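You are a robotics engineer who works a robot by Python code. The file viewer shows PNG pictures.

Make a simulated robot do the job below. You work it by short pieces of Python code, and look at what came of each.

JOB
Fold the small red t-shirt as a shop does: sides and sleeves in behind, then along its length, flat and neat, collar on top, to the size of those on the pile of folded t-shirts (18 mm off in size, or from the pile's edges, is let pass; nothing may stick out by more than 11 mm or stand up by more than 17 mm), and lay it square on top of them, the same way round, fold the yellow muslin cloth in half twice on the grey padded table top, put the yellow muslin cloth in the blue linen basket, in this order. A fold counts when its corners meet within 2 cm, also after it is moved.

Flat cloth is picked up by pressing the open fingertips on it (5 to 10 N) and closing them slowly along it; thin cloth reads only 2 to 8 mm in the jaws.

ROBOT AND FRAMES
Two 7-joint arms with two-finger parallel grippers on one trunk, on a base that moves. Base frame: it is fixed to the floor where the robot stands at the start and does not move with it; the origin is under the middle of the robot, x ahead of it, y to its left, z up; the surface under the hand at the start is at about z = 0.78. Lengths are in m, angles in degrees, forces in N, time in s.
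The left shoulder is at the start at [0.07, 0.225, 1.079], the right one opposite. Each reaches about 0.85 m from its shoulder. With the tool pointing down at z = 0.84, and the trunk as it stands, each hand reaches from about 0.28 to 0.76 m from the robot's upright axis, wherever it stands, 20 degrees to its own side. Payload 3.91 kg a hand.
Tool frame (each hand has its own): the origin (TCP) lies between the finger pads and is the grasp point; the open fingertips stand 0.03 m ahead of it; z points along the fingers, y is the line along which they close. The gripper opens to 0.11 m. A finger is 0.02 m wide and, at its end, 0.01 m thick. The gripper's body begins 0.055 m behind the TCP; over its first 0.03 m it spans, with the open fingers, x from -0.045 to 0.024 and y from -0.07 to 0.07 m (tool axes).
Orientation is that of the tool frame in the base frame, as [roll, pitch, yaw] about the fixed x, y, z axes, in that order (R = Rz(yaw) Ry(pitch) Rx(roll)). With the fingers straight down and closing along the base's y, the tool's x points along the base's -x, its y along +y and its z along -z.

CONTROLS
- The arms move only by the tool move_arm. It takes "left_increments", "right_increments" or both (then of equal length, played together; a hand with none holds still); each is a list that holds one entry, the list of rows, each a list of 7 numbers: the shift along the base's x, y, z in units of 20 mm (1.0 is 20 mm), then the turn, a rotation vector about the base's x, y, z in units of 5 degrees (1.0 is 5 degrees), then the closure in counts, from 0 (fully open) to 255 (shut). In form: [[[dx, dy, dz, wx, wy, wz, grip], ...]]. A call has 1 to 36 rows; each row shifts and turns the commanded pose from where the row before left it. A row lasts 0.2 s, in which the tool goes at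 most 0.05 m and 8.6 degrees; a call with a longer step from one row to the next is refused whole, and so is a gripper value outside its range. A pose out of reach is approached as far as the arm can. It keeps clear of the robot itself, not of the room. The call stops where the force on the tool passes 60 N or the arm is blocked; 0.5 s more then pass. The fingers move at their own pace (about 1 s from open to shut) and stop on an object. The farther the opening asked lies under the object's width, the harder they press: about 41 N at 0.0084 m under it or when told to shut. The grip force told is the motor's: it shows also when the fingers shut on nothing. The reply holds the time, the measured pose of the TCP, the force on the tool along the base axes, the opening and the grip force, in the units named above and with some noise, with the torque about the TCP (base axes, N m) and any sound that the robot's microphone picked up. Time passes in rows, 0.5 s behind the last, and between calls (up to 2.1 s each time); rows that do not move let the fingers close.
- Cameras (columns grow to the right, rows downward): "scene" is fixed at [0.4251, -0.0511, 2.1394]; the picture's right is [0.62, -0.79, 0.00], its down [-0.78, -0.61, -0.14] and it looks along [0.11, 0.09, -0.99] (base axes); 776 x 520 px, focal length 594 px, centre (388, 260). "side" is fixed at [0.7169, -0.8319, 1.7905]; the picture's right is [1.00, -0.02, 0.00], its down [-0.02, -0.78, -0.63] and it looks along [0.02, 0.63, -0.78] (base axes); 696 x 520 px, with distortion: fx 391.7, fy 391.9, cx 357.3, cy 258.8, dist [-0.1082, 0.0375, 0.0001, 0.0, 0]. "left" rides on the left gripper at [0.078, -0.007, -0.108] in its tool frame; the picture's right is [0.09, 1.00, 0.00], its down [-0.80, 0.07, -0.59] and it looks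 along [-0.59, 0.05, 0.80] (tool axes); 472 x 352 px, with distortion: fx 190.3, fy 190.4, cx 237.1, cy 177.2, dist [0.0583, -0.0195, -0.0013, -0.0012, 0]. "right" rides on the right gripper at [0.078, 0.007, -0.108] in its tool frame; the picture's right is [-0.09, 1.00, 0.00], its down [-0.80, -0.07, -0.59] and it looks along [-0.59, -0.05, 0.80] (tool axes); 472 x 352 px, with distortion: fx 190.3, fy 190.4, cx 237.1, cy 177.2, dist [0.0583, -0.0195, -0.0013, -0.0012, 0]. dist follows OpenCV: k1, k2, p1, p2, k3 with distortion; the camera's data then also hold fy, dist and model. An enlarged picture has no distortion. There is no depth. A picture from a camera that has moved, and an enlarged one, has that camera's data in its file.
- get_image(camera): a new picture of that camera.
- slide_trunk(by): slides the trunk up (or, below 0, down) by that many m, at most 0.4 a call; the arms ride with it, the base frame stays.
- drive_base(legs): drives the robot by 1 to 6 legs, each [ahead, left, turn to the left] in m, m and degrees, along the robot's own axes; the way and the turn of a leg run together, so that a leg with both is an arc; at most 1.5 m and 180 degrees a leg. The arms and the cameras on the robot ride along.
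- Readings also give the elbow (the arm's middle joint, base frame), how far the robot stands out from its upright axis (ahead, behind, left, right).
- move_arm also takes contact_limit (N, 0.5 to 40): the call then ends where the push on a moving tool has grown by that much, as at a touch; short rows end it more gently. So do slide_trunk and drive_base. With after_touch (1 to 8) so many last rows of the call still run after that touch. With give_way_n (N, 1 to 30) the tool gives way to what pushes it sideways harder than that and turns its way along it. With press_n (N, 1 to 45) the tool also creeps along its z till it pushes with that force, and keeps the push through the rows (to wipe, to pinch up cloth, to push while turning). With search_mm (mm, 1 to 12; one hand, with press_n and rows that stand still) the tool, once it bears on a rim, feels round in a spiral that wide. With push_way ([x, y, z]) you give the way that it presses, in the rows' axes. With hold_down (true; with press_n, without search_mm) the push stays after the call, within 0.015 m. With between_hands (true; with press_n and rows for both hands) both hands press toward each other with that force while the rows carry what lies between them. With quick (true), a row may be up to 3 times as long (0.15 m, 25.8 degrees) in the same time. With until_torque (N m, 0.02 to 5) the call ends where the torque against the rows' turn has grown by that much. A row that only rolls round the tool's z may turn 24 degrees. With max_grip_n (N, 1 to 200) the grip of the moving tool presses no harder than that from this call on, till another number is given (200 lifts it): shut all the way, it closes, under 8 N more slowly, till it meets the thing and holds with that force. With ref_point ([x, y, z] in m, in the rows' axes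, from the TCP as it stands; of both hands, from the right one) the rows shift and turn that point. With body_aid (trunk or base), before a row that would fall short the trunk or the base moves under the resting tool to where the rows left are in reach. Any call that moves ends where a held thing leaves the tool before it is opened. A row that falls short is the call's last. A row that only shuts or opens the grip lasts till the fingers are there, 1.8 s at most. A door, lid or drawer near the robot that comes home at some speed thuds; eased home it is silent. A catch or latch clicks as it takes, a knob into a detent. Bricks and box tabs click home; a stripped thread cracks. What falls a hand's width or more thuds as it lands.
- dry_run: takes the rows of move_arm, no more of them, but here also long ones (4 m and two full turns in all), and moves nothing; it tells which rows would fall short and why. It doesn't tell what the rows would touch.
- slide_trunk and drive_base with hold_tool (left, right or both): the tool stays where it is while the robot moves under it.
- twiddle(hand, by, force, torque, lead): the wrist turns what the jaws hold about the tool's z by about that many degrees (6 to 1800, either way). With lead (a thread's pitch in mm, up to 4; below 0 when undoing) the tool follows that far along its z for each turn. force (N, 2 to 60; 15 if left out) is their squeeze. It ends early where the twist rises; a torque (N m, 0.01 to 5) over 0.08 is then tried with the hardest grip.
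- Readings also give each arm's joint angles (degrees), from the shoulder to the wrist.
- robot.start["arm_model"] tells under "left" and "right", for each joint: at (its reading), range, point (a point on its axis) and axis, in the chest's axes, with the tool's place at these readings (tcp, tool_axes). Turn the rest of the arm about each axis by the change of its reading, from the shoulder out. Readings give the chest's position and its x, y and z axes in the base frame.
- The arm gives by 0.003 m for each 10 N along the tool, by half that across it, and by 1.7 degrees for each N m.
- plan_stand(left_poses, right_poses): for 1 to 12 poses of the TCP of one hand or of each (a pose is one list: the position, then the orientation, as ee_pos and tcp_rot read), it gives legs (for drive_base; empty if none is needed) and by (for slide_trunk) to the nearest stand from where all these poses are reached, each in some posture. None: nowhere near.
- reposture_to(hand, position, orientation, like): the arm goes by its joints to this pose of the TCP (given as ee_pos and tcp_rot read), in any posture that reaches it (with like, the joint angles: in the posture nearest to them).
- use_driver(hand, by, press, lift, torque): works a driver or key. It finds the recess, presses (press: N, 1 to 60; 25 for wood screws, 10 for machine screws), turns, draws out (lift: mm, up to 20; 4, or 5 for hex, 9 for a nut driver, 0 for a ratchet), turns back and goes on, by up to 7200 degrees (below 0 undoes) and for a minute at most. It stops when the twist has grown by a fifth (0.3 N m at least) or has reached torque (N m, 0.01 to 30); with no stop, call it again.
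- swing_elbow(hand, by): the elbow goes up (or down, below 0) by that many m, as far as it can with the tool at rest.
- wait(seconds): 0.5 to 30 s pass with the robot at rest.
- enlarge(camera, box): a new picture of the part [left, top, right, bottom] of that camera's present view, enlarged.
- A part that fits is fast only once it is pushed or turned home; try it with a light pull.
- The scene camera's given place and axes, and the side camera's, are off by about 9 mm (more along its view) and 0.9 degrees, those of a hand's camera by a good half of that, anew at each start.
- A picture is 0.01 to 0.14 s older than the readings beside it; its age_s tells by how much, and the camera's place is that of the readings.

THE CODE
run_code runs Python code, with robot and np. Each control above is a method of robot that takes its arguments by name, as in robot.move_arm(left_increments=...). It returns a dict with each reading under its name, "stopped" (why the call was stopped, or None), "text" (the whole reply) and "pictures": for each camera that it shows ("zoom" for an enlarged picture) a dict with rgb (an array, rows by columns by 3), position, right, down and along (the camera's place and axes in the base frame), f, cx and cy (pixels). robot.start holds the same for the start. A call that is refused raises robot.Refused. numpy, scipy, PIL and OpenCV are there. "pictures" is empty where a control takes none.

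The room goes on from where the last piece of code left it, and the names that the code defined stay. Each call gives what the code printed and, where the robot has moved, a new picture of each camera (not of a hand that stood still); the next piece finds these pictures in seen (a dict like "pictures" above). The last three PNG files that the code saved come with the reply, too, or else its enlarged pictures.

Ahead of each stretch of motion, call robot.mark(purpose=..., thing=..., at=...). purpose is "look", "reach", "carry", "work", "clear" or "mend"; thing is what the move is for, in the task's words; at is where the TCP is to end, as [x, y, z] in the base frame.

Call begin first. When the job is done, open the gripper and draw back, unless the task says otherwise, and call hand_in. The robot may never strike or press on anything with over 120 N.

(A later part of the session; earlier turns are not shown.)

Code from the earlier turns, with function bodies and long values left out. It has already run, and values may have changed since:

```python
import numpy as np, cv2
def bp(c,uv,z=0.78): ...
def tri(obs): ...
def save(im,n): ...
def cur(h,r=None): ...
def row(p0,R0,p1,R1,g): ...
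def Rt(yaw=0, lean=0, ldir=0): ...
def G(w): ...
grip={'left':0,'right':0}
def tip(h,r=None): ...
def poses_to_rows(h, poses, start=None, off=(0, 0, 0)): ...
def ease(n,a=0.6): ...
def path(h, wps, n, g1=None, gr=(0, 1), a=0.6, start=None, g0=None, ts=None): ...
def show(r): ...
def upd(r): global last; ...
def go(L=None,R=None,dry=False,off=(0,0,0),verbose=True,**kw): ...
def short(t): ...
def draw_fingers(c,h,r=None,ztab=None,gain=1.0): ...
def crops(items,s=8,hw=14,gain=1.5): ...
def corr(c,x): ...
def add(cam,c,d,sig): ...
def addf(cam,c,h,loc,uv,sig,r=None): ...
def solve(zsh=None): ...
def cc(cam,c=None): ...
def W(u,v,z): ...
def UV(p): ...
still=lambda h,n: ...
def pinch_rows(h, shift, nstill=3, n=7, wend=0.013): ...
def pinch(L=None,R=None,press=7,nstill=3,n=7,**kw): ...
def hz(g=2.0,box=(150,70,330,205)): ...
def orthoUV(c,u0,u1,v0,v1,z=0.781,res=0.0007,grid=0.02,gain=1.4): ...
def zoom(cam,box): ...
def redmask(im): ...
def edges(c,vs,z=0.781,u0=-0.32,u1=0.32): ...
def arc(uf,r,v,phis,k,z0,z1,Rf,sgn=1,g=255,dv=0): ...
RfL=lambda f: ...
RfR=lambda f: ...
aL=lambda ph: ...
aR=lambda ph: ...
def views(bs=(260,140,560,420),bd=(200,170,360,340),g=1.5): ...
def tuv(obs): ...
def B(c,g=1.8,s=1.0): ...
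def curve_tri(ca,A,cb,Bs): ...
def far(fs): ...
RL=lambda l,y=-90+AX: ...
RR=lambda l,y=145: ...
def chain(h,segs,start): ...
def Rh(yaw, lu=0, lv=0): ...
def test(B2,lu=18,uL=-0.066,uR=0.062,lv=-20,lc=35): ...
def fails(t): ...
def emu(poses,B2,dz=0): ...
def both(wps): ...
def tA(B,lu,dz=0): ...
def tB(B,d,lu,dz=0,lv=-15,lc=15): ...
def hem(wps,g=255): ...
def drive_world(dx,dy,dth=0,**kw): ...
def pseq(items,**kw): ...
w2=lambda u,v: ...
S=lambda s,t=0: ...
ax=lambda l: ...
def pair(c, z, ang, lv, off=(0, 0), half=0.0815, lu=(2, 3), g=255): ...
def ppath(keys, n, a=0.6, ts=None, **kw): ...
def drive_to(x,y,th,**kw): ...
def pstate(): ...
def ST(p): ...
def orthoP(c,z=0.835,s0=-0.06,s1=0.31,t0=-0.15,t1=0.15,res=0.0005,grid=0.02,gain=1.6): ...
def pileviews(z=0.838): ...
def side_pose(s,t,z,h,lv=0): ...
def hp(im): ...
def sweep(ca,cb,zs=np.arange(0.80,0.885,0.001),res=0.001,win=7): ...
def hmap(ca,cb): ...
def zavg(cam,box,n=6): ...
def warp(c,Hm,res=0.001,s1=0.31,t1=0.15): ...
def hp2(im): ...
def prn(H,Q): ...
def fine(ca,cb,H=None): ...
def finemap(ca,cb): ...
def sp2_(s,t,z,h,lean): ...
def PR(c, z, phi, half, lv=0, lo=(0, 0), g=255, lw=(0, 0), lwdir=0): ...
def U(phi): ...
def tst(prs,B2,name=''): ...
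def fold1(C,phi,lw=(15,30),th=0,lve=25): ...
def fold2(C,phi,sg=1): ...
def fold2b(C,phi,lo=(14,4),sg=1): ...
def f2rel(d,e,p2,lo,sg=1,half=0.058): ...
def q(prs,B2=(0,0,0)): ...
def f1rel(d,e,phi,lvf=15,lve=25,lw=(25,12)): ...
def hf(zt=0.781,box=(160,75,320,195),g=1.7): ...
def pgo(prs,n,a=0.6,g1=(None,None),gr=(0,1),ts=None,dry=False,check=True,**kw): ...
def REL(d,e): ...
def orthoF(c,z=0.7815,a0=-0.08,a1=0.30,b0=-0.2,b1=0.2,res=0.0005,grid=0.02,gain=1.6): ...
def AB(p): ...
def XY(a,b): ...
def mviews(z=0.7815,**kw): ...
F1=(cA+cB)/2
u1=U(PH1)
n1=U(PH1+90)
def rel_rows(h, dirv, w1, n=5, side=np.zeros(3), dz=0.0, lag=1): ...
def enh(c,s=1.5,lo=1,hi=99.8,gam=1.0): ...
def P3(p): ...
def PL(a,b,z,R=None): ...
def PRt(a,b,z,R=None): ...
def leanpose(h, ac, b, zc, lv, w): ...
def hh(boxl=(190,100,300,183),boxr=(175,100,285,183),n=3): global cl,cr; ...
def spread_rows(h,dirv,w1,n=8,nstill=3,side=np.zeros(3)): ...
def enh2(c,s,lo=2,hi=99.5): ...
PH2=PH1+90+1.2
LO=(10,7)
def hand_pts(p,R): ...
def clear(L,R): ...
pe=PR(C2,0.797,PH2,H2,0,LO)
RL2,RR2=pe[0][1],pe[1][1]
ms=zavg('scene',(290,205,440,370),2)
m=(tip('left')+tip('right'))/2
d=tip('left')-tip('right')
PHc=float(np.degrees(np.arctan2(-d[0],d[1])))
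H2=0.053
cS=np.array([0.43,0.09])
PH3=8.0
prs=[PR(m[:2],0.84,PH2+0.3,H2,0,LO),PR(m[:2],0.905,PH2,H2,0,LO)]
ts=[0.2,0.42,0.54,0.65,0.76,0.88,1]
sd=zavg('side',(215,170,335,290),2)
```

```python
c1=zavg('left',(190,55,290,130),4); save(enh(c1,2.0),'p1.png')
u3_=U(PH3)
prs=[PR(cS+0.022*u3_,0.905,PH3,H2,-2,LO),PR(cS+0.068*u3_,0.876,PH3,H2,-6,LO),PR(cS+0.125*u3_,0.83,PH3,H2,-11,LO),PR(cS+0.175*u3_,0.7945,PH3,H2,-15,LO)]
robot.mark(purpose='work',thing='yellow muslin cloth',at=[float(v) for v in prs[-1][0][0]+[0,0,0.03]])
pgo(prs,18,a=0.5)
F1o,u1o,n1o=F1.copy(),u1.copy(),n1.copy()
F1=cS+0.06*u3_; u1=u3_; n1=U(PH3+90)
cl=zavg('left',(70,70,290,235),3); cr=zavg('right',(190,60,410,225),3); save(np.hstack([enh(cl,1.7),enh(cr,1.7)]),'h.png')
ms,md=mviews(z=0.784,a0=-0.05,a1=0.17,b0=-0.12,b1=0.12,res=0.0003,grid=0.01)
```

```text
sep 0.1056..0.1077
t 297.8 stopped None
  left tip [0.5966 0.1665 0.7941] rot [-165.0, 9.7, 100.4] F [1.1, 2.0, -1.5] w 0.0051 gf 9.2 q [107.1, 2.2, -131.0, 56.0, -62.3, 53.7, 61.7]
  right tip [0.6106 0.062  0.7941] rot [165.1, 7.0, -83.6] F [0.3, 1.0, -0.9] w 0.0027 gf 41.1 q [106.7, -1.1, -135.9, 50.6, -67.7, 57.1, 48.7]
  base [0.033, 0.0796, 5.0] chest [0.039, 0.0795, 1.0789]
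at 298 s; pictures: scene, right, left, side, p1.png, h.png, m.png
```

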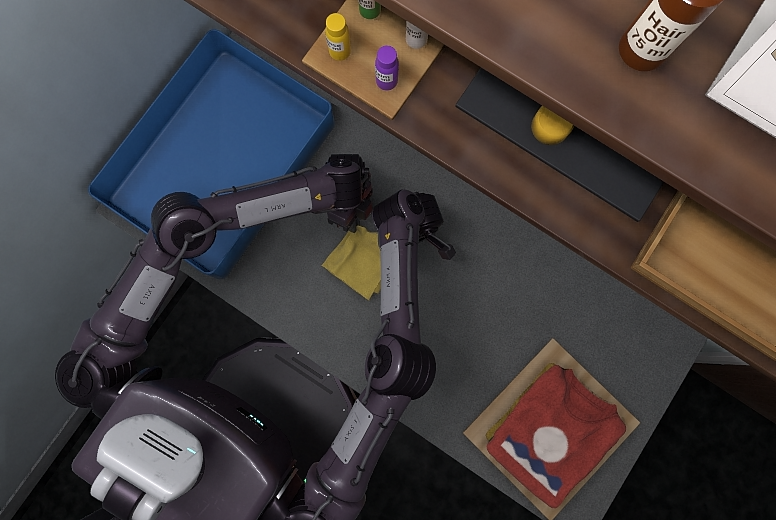

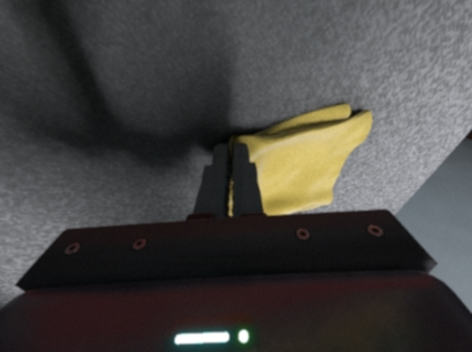

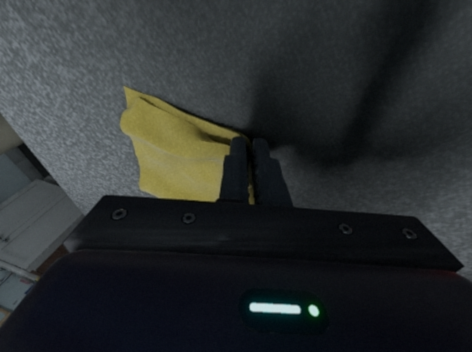

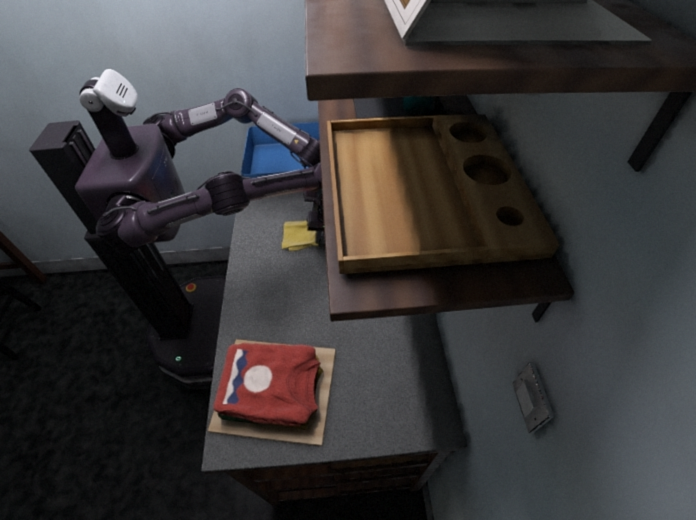

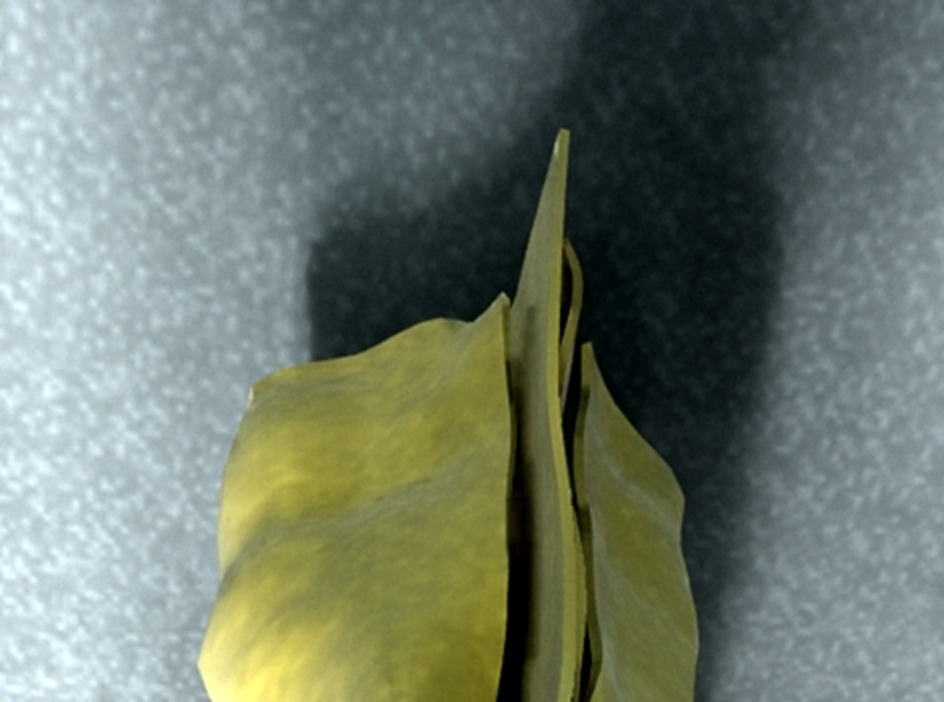

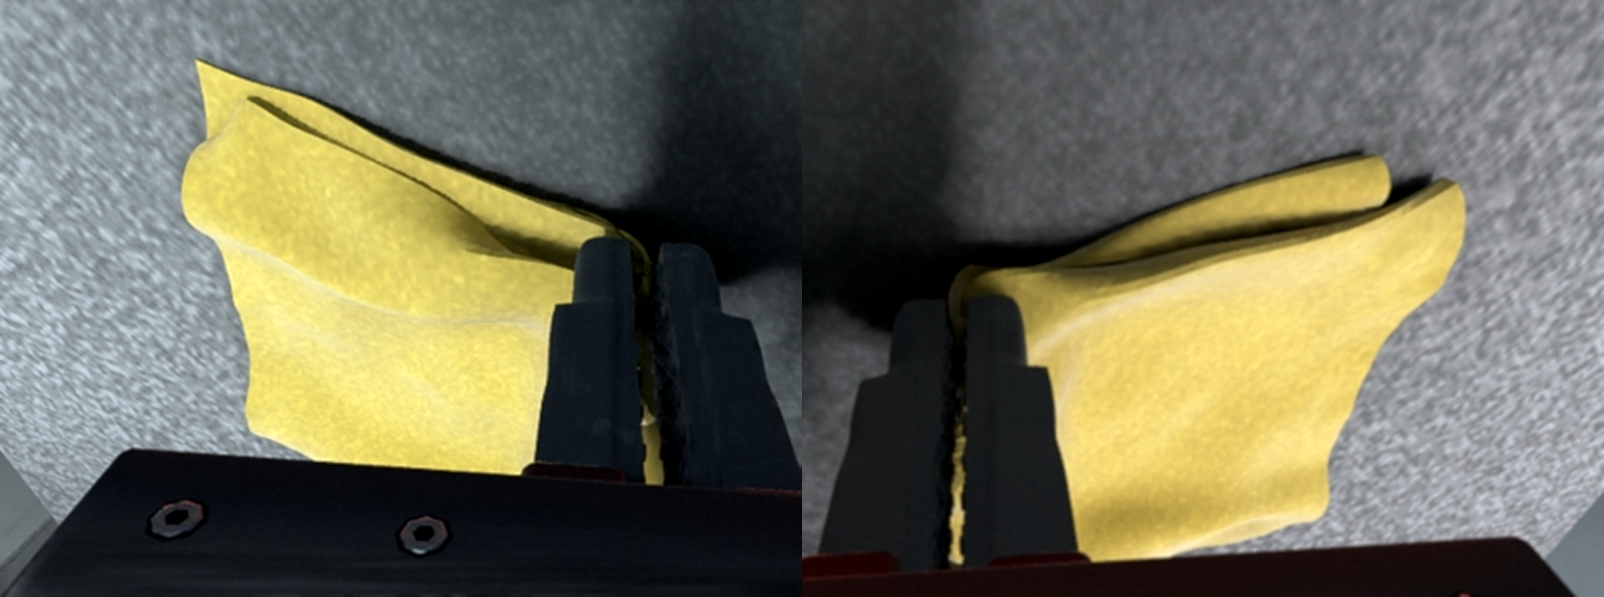

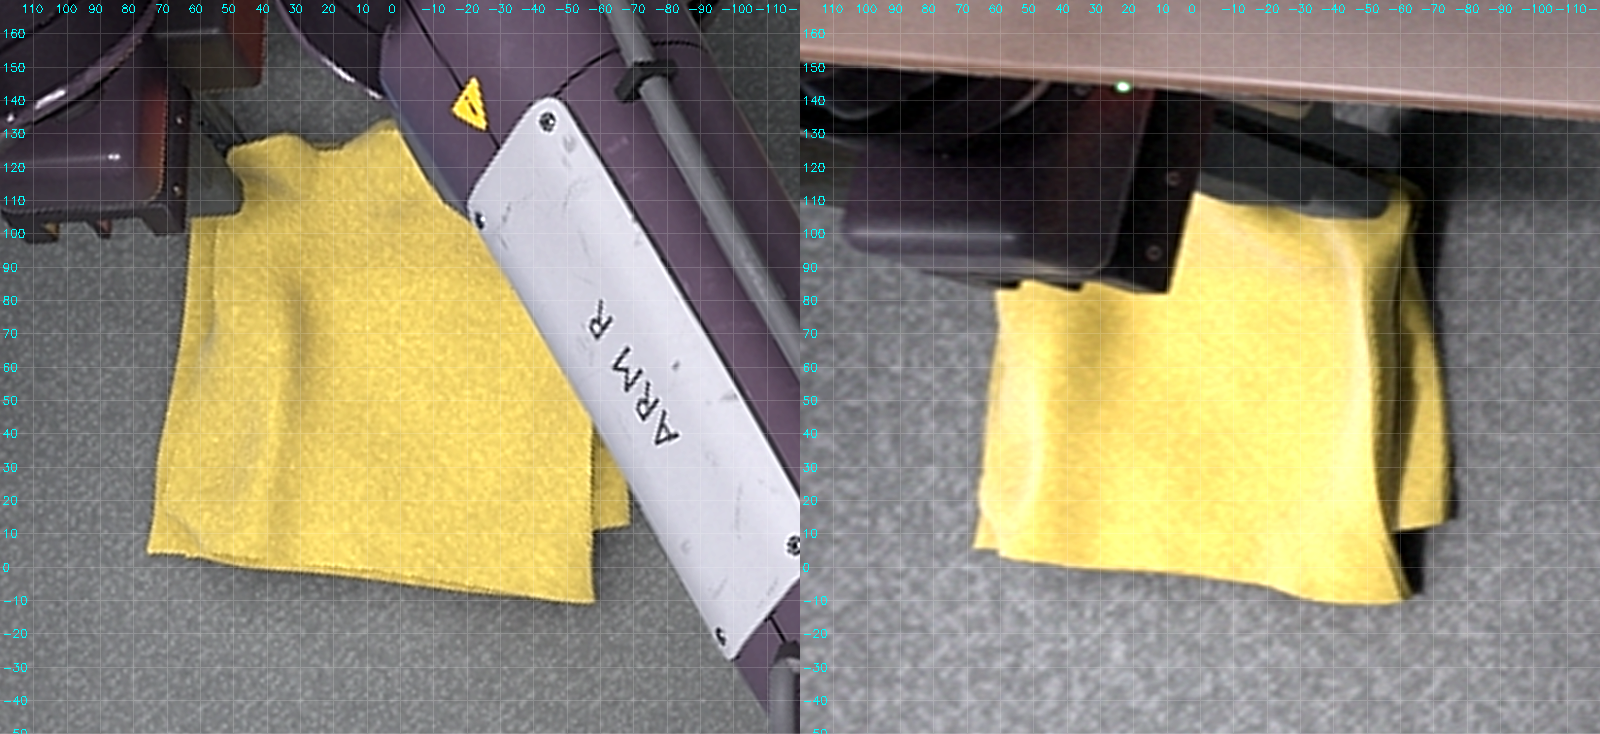

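```python
up_=np.r_[u1,0]; nn=np.r_[n1,0]
R=rel_rows('right',up_,0.03,n=3,dz=-0.002)
Rv=PR((0,0),0,PH3,0,0,(0,7))[1][1]
R+=path('right',[(R[-1][0]+0.008*up_-0.005*nn+[0,0,0.035],R[-1][1]),(np.r_[XY(0.06,-0.085),0.85],Rv)],8,start=R[-1][:2],g0=R[-1][2],g1=G(0.06),gr=(0.4,1))
t=go(None,R,dry=True); print(short(t),fails(t))
if not fails(t):
    robot.mark(purpose='clear',thing='yellow muslin cloth',at=[float(v) for v in R[-1][0]+[0,0,0.03]])
    go(None,R)
cl=zavg('left',(90,70,290,220),3); cr=zavg('right',(140,80,340,230),3); save(np.hstack([enh(cl,1.7),enh(cr,1.7)]),'h.png')
sd=zavg('side',(265,205,335,260),3); save(enh(sd,1.5),'p2.png')
ms,md=mviews(z=0.784,a0=-0.05,a1=0.17,b0=-0.12,b1=0.12,res=0.0003,grid=0.01)
```

```text
OK {}
t 301.8 stopped None
  left tip [0.5958 0.1662 0.794 ] rot [-165.0, 9.7, 100.4] F [3.9, 1.6, -1.4] w 0.0051 gf 8.9 q [107.2, 2.3, -130.9, 56.2, -62.3, 53.5, 61.7]
  right tip [0.5604 0.0218 0.8501] rot [179.7, 7.0, -82.3] F [2.1, 2.7, -1.4] w 0.0597 gf 0.1 q [117.8, 26.9, -117.4, 92.5, -68.2, 27.3, 62.9]
  base [0.033, 0.0797, 5.0] chest [0.0386, 0.0789, 1.0787]
at 302 s; pictures: scene, right, side, h.png, p2.png, m.png
```

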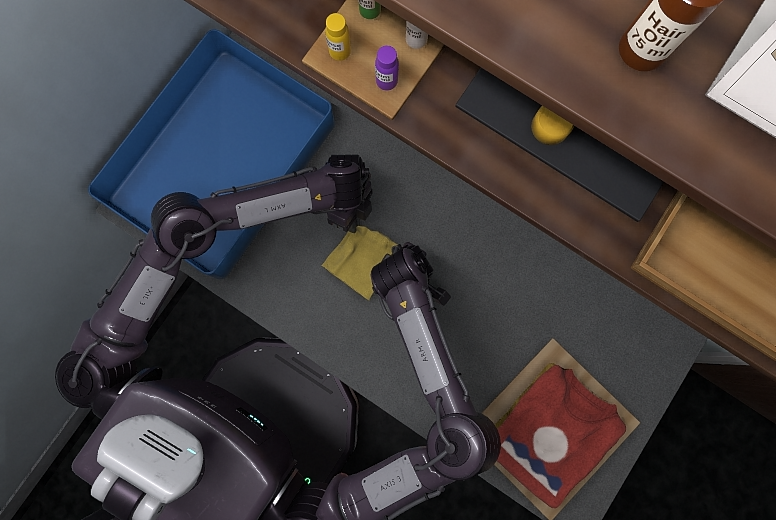

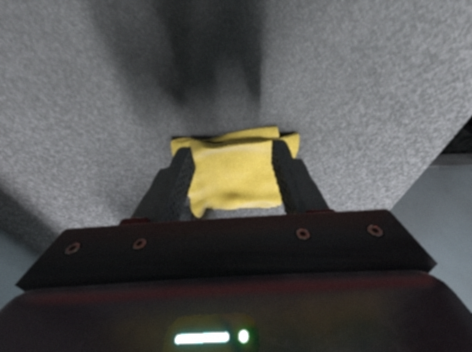

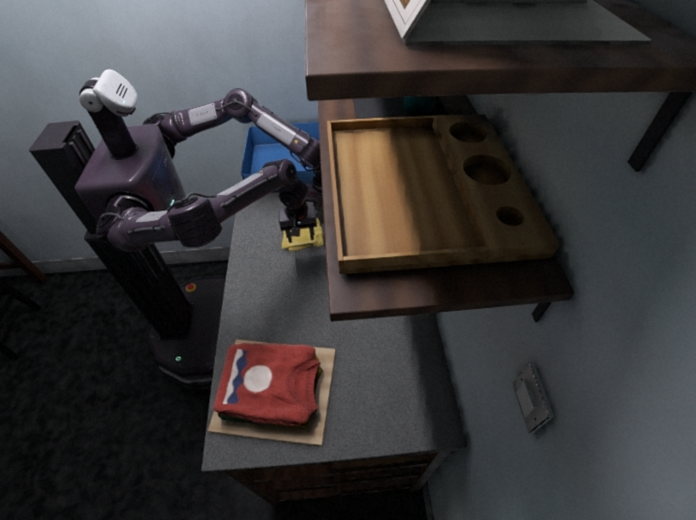

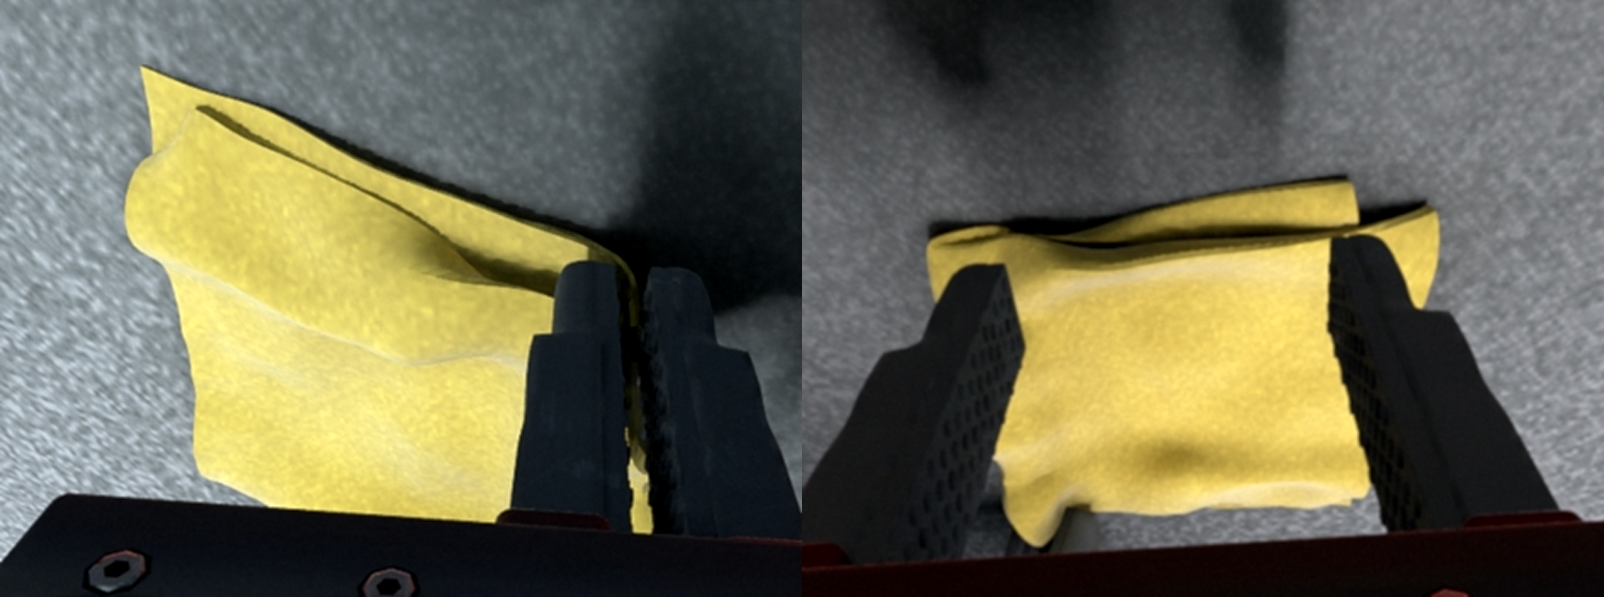

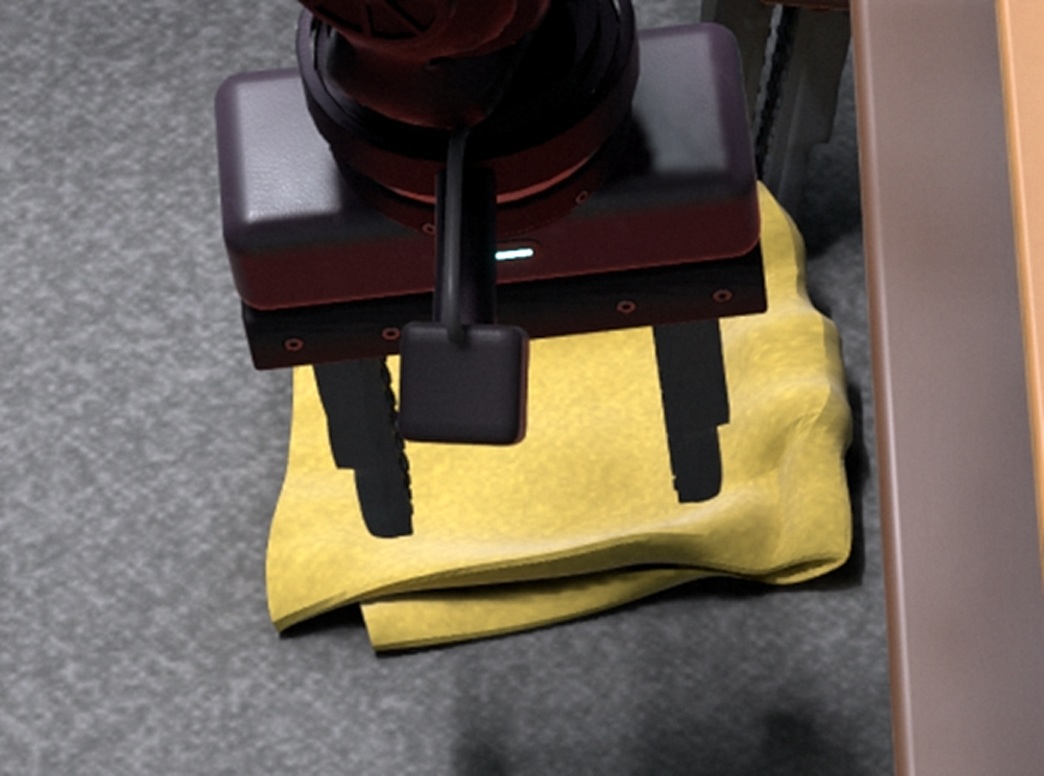

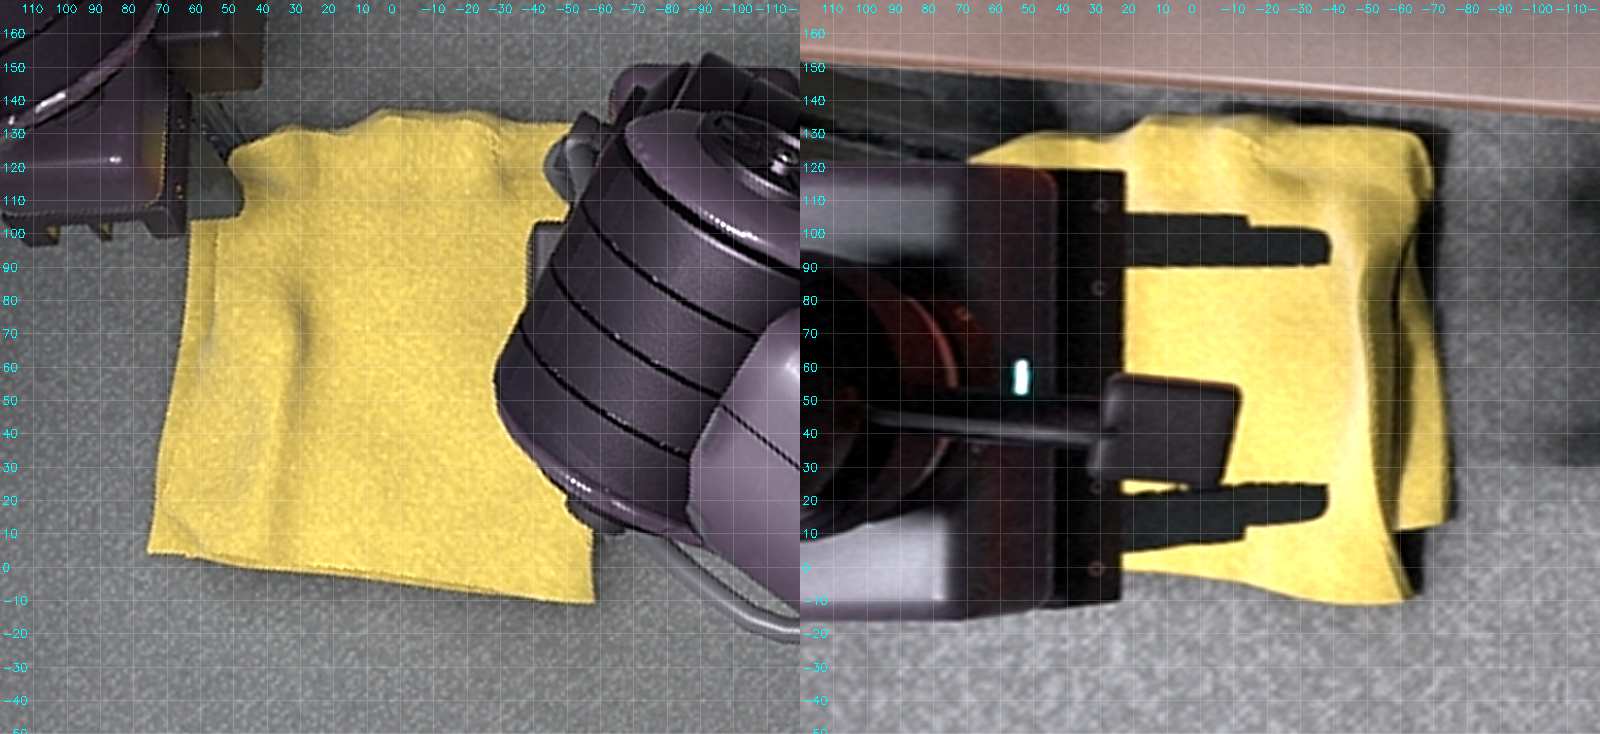

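```python
c1=zavg('right',(160,112,240,172),5); c2=zavg('right',(235,110,315,170),5); s1=zavg('side',(297,232,325,253),5)
save(np.hstack([enh(c1,1.7),enh(c2,1.7)]),'h.png'); save(enh(s1,1.4),'p2.png')
k=1.7
for nm,a_,b_ in (('top crease end',(1430-802,207),(279,629)),('bottom crease end',(1350-802,181),(375,650)),('V end',(930-802,240),(845,565))):
    P,e=tri([(cr,np.array(a_)/k),(sd,np.array(b_)/1.5)]); print(nm,P3(P),e)
for uv in ((1350,181),(1280,185),(1200,197),(1140,213),(1090,235)): print('bottom edge',P3(bp(cr,((uv[0]-802)/k,uv[1]/k),0.783)))
for uv in ((1430,207),(1350,230),(1280,238),(1200,243),(1100,250),(1040,238),(1000,227),(930,240)): print('top edge',P3(bp(cr,((uv[0]-802)/k,uv[1]/k),0.790)))
```

```text
top crease end [-0.0097 -0.0603  0.7807] [array([-1.9, -1.7]), array([-2.3, -1.9])]
bottom crease end [ 0.0125 -0.0679  0.7767] [array([-2.1, -0.9]), array([-2.6, -0.9])]
V end [ 0.1296 -0.0652  0.7835] [array([ 0.8, -2. ]), array([ 1.1, -2.4])]
bottom edge [ 0.0127 -0.0708  0.783 ]
bottom edge [ 0.0316 -0.0714  0.783 ]
bottom edge [ 0.0535 -0.0699  0.783 ]
bottom edge [ 0.0704 -0.0666  0.783 ]
bottom edge [ 0.0854 -0.061   0.783 ]
top edge [-0.0077 -0.0649  0.79  ]
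top edge [ 0.0134 -0.0599  0.79  ]
top edge [ 0.0324 -0.0592  0.79  ]
top edge [ 0.0545 -0.0598  0.79  ]
top edge [ 0.0822 -0.0603  0.79  ]
top edge [ 0.0978 -0.0657  0.79  ]
top edge [ 0.1077 -0.0701  0.79  ]
top edge [ 0.1276 -0.068   0.79  ]
at 302 s; pictures: h.png, p2.png
```

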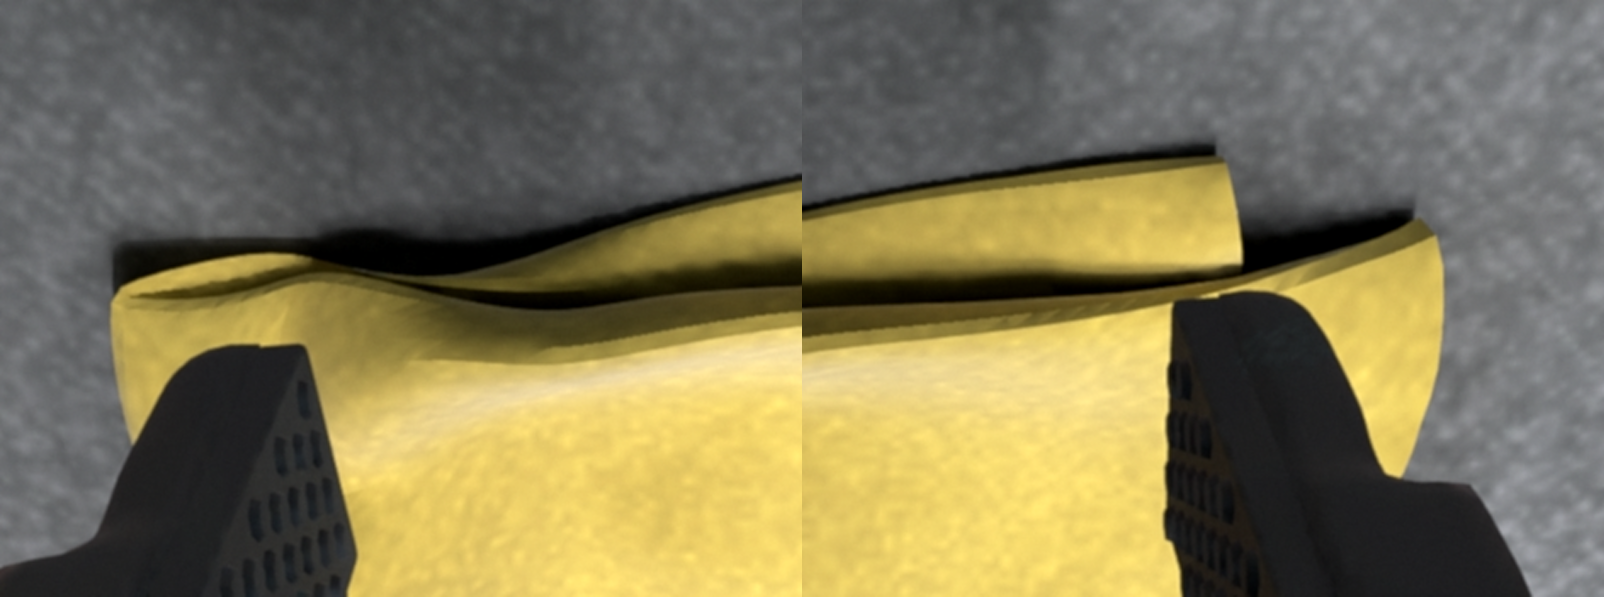

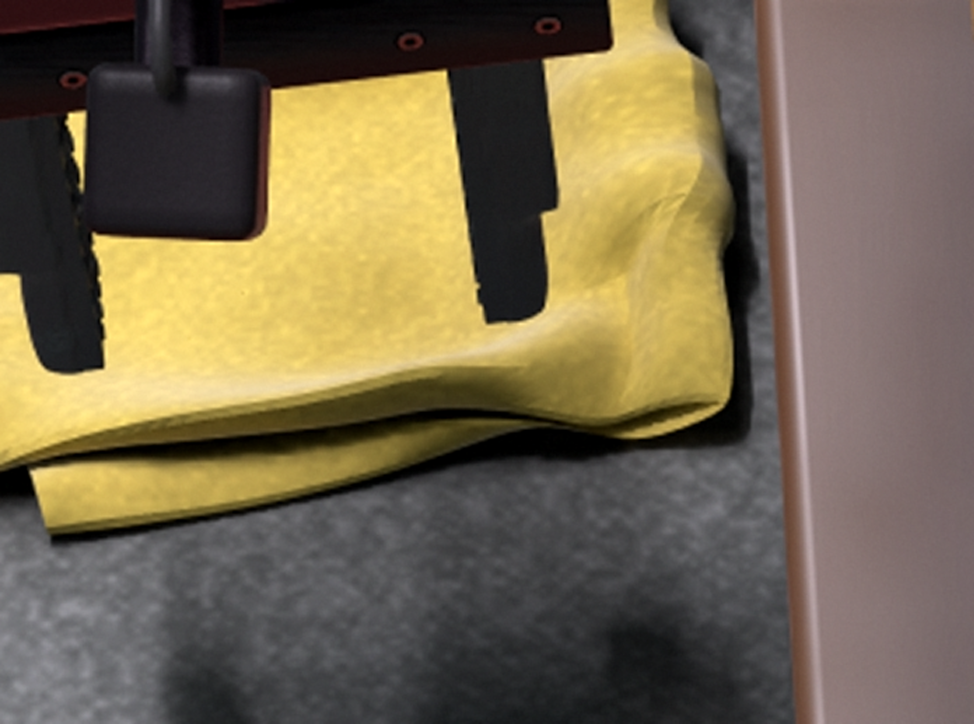

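```python
an=-19.5; dg=np.array([np.cos(np.radians(an)),np.sin(np.radians(an))]); w0=0.056
cen=np.array([-0.002,-0.053])+w0/2*dg
Rd=PR((0,0),0,PH3+an,0)[1][1]
R=path('right',[(np.r_[XY(*cen)-0.004*n1,0.815],Rd),(np.r_[XY(*cen),0.796],Rd)],8,g1=G(w0))
print('clear',clear([(tip('left'),cur('left')[1])]*len(R),R)); t=go(None,R,dry=True); print(short(t),fails(t))
if not fails(t):
    robot.mark(purpose='mend',thing='yellow muslin cloth',at=[float(v) for v in R[-1][0]+[0,0,0.03]])
    go(None,R)
    c=zoom('right',(165,90,305,195)); save(cv2.resize(draw_fingers(c,'right',ztab=0.783,gain=1.7),None,fx=2.2,fy=2.2,interpolation=cv2.INTER_CUBIC),'h.png')
```

```text
clear 0.06824762868802091
OK {}
t 303.8 stopped None
  left tip [0.596  0.1665 0.7939] rot [-165.0, 9.7, 100.4] F [3.8, 1.6, -1.4] w 0.0051 gf 8.9 q [107.2, 2.3, -130.9, 56.2, -62.3, 53.5, 61.7]
  right tip [0.5222 0.041  0.7954] rot [179.9, -0.3, -101.5] F [0.7, -1.3, 0.2] w 0.0566 gf 0.2 q [111.0, 21.6, -115.0, 97.1, -71.0, 17.1, 90.6]
  base [0.033, 0.0796, 5.0] chest [0.0388, 0.0792, 1.0787]
at 304 s; pictures: scene, right, side, h.png
```

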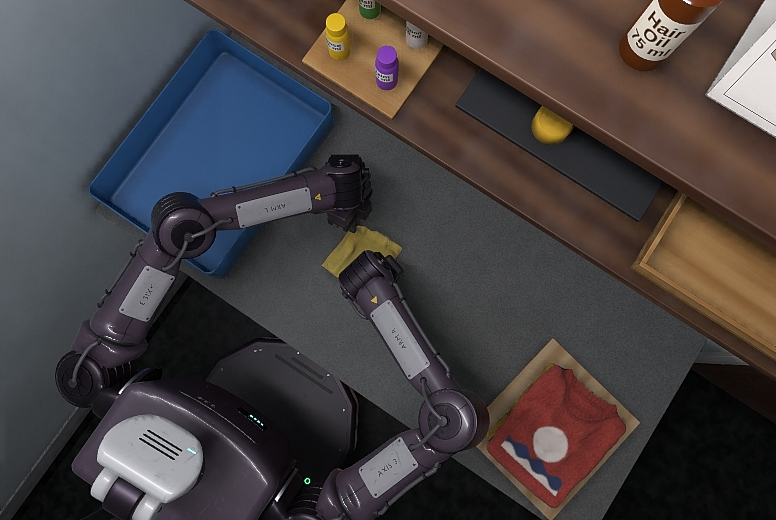

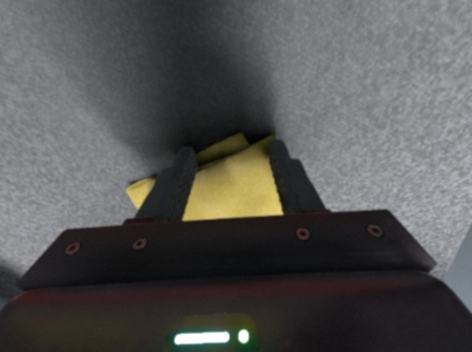

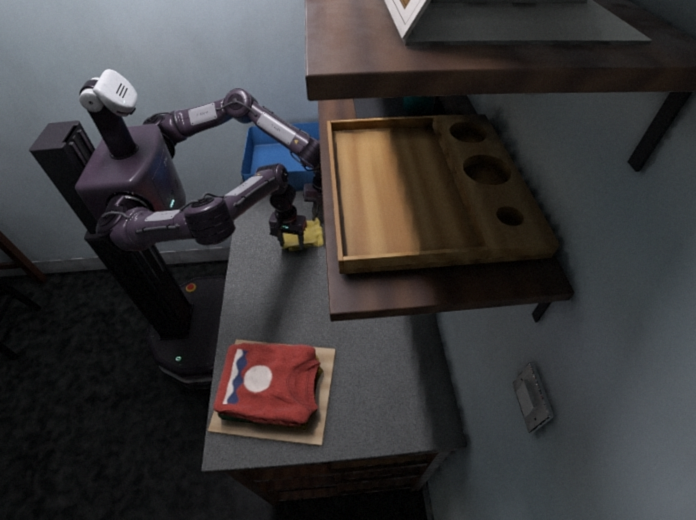

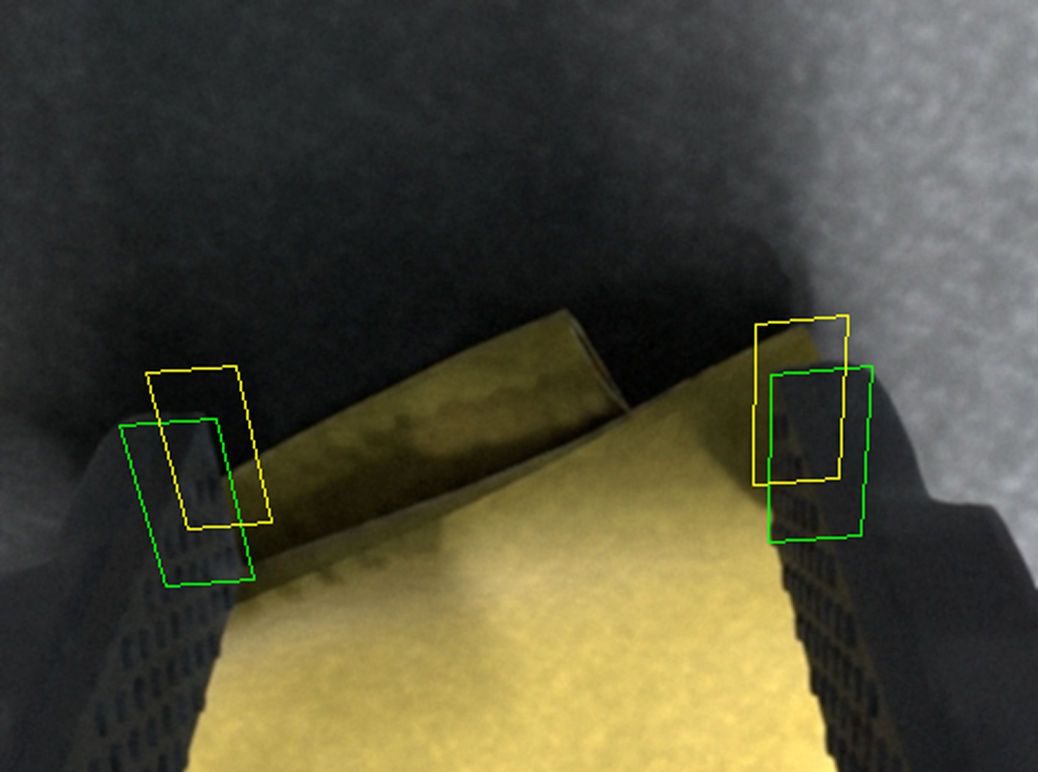

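```python
go(None,path('right',[(np.r_[XY(*cen)+0.001*n1,0.7835],Rd)],3,a=0.3))
dv=np.r_[U(PH3+an),0]
r=upd(robot.move_arm(right_increments=spread_rows('right',-dv,0.039,4,nstill=3),press_n=6,push_way=[0,0,-1])); grip['right']=G(0.039); show(r)
cl=zavg('left',(90,70,290,220),3); cr=zavg('right',(150,85,320,212),3); save(np.hstack([enh(cl,1.7),enh(cr,1.7)]),'h.png')
ms,md=mviews(z=0.784,a0=-0.05,a1=0.17,b0=-0.12,b1=0.12,res=0.0003,grid=0.01)
```

```text
t 304.8 stopped None
  left tip [0.596  0.1665 0.794 ] rot [-165.0, 9.7, 100.4] F [3.9, 1.8, -1.1] w 0.0051 gf 9.3 q [107.2, 2.3, -130.9, 56.2, -62.4, 53.6, 61.7]
  right tip [0.5225 0.0406 0.7838] rot [-179.8, 0.1, -101.5] F [0.1, 0.8, 0.2] w 0.0566 gf 0.0 q [110.7, 21.5, -116.6, 97.6, -68.8, 16.1, 91.1]
  base [0.033, 0.0796, 5.0] chest [0.0387, 0.0791, 1.0779]
t 307.1 stopped None
  left tip [0.5954 0.1666 0.7941] rot [-165.0, 9.7, 100.4] F [3.6, 1.2, -1.2] w 0.0051 gf 8.9 q [107.2, 2.1, -131.0, 56.0, -62.3, 53.8, 61.6]
  right tip [0.5295 0.0402 0.7823] rot [179.8, 0.4, -101.3] F [-2.6, 1.6, 5.2] w 0.0382 gf 1.3 q [110.1, 21.2, -116.9, 95.5, -68.6, 16.8, 89.3]
  base [0.033, 0.0797, 5.0] chest [0.0376, 0.0792, 1.0779]
at 307 s; pictures: scene, right, side, h.png, m.png
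```

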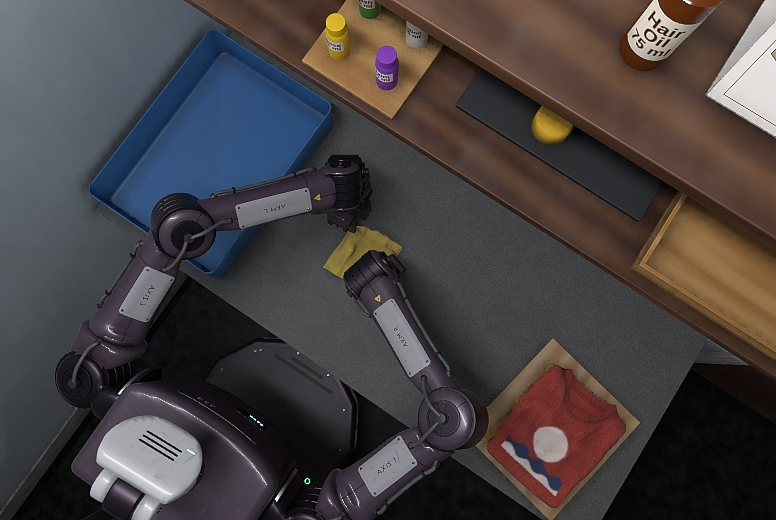

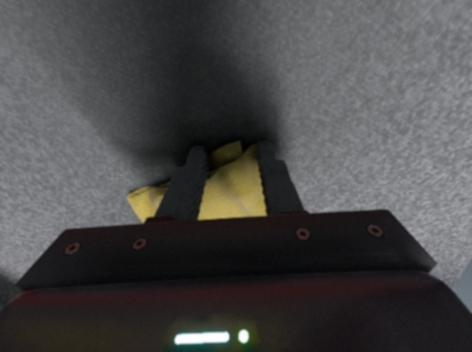

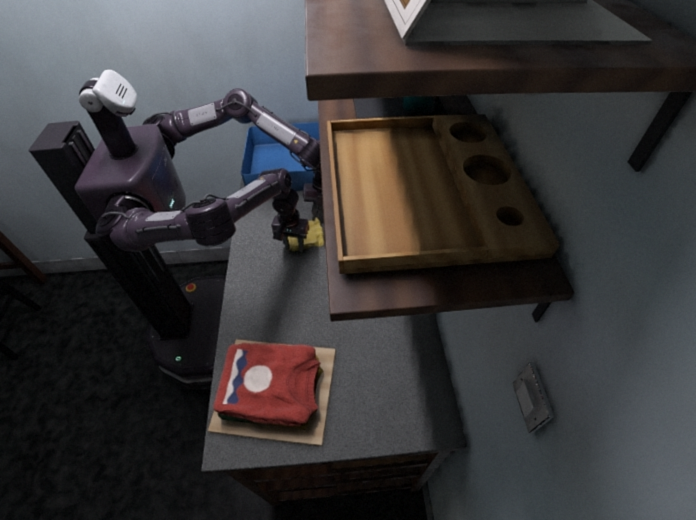

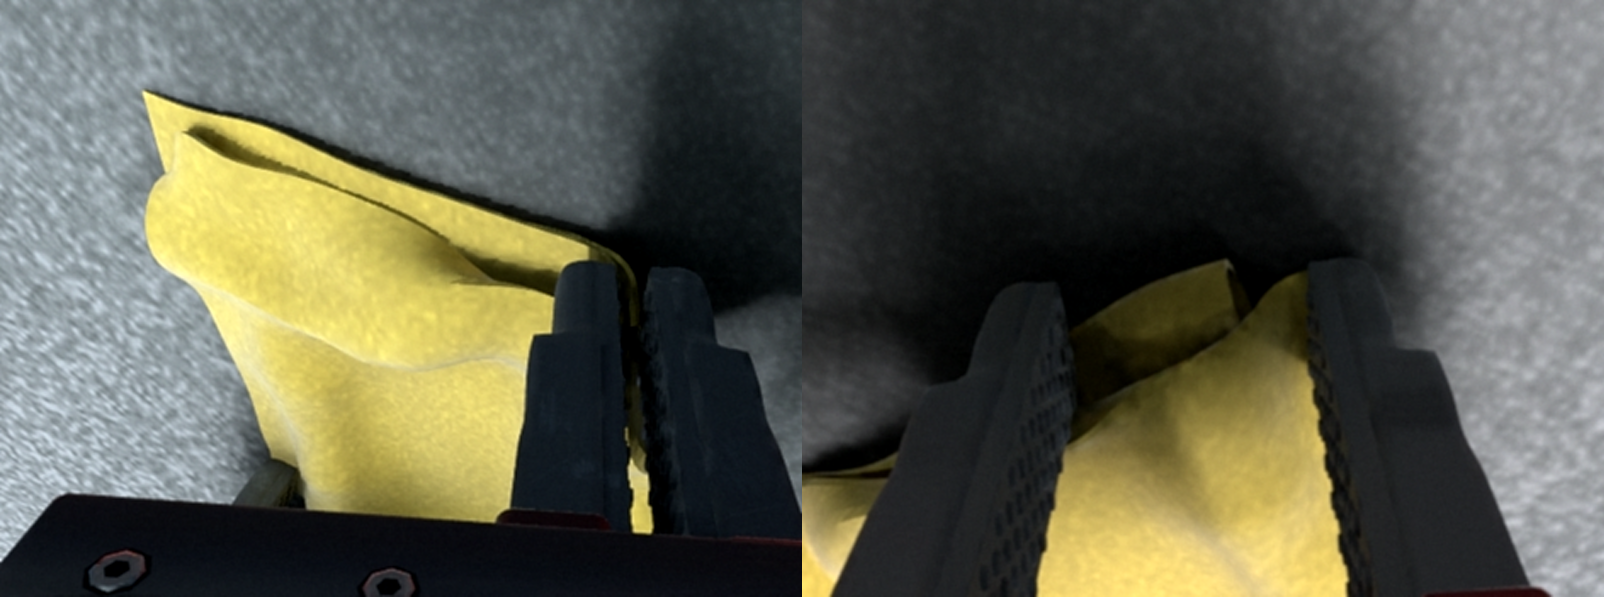

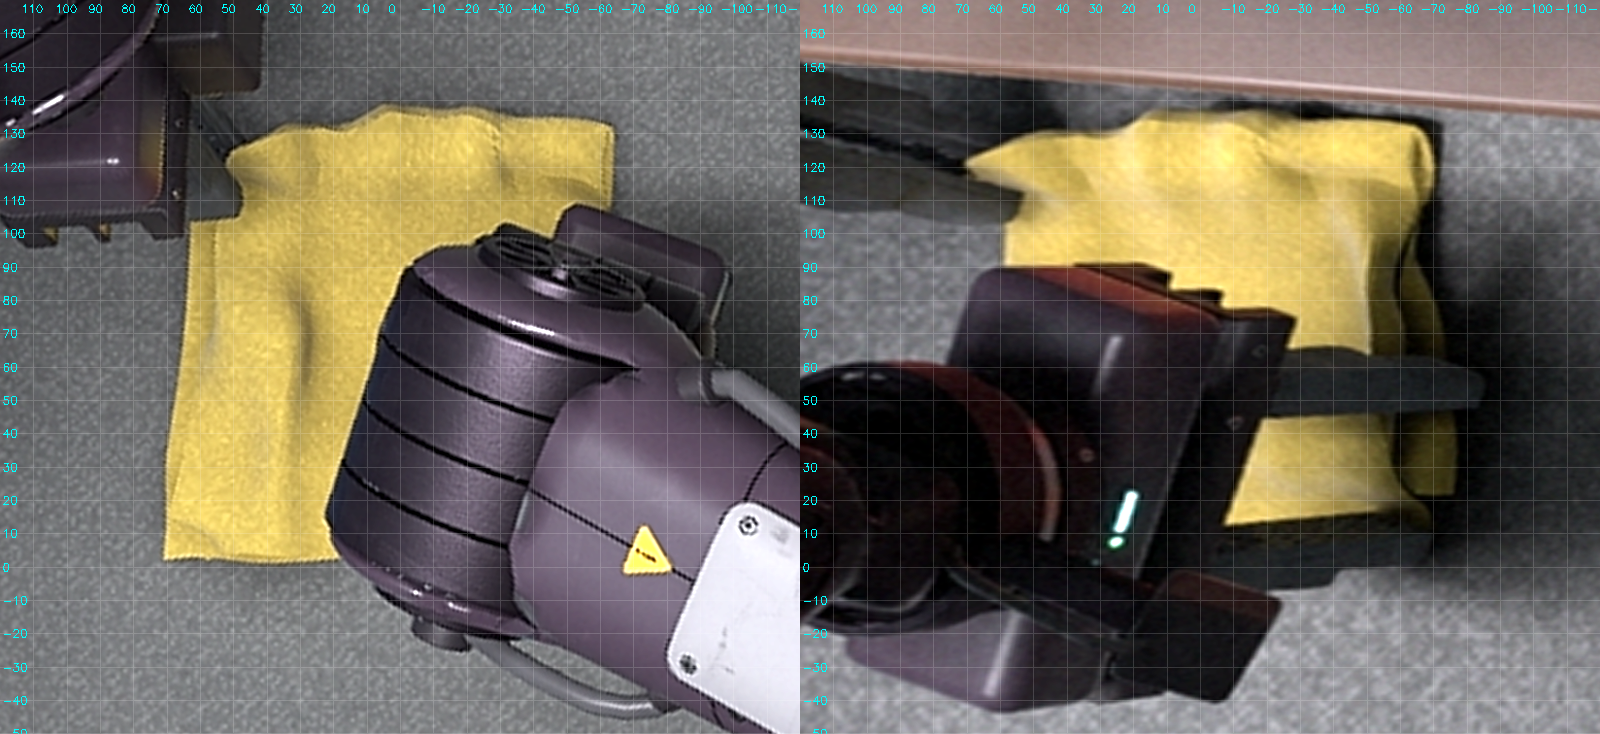

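```python
Rv=PR((0,0),0,PH3-8,0,0,(0,5))[1][1]
R=path('right',[(tip('right')+[0,0,0.015],Rd),(np.r_[XY(0.025,-0.085),0.835],Rv)],6,g1=G(0.07),gr=(0.4,1))
robot.mark(purpose='clear',thing='yellow muslin cloth',at=[float(v) for v in R[-1][0]+[0,0,0.03]])
go(None,R)
cl=zavg('left',(90,70,290,220),3); cr=zavg('right',(120,85,320,235),3); save(np.hstack([enh(cl,1.7),enh(cr,1.7)]),'h.png')
sd=zavg('side',(265,205,335,260),3); save(enh(sd,1.5),'p2.png')
ms,md=mviews(z=0.784,a0=-0.05,a1=0.17,b0=-0.12,b1=0.12,res=0.0003,grid=0.01)
```

```text
t 308.7 stopped None
  left tip [0.596  0.1663 0.794 ] rot [-165.0, 9.7, 100.4] F [3.2, 2.3, -3.0] w 0.0051 gf 8.7 q [107.2, 2.2, -130.9, 56.2, -62.3, 53.7, 61.7]
  right tip [0.5274 0.0161 0.8326] rot [-179.9, 4.9, -90.1] F [2.9, 3.4, -1.3] w 0.0698 gf 0.1 q [116.3, 30.4, -115.0, 101.7, -69.4, 20.7, 75.8]
  base [0.033, 0.0796, 5.0] chest [0.0387, 0.0788, 1.0779]
at 309 s; pictures: scene, right, side, h.png, p2.png, m.png
```

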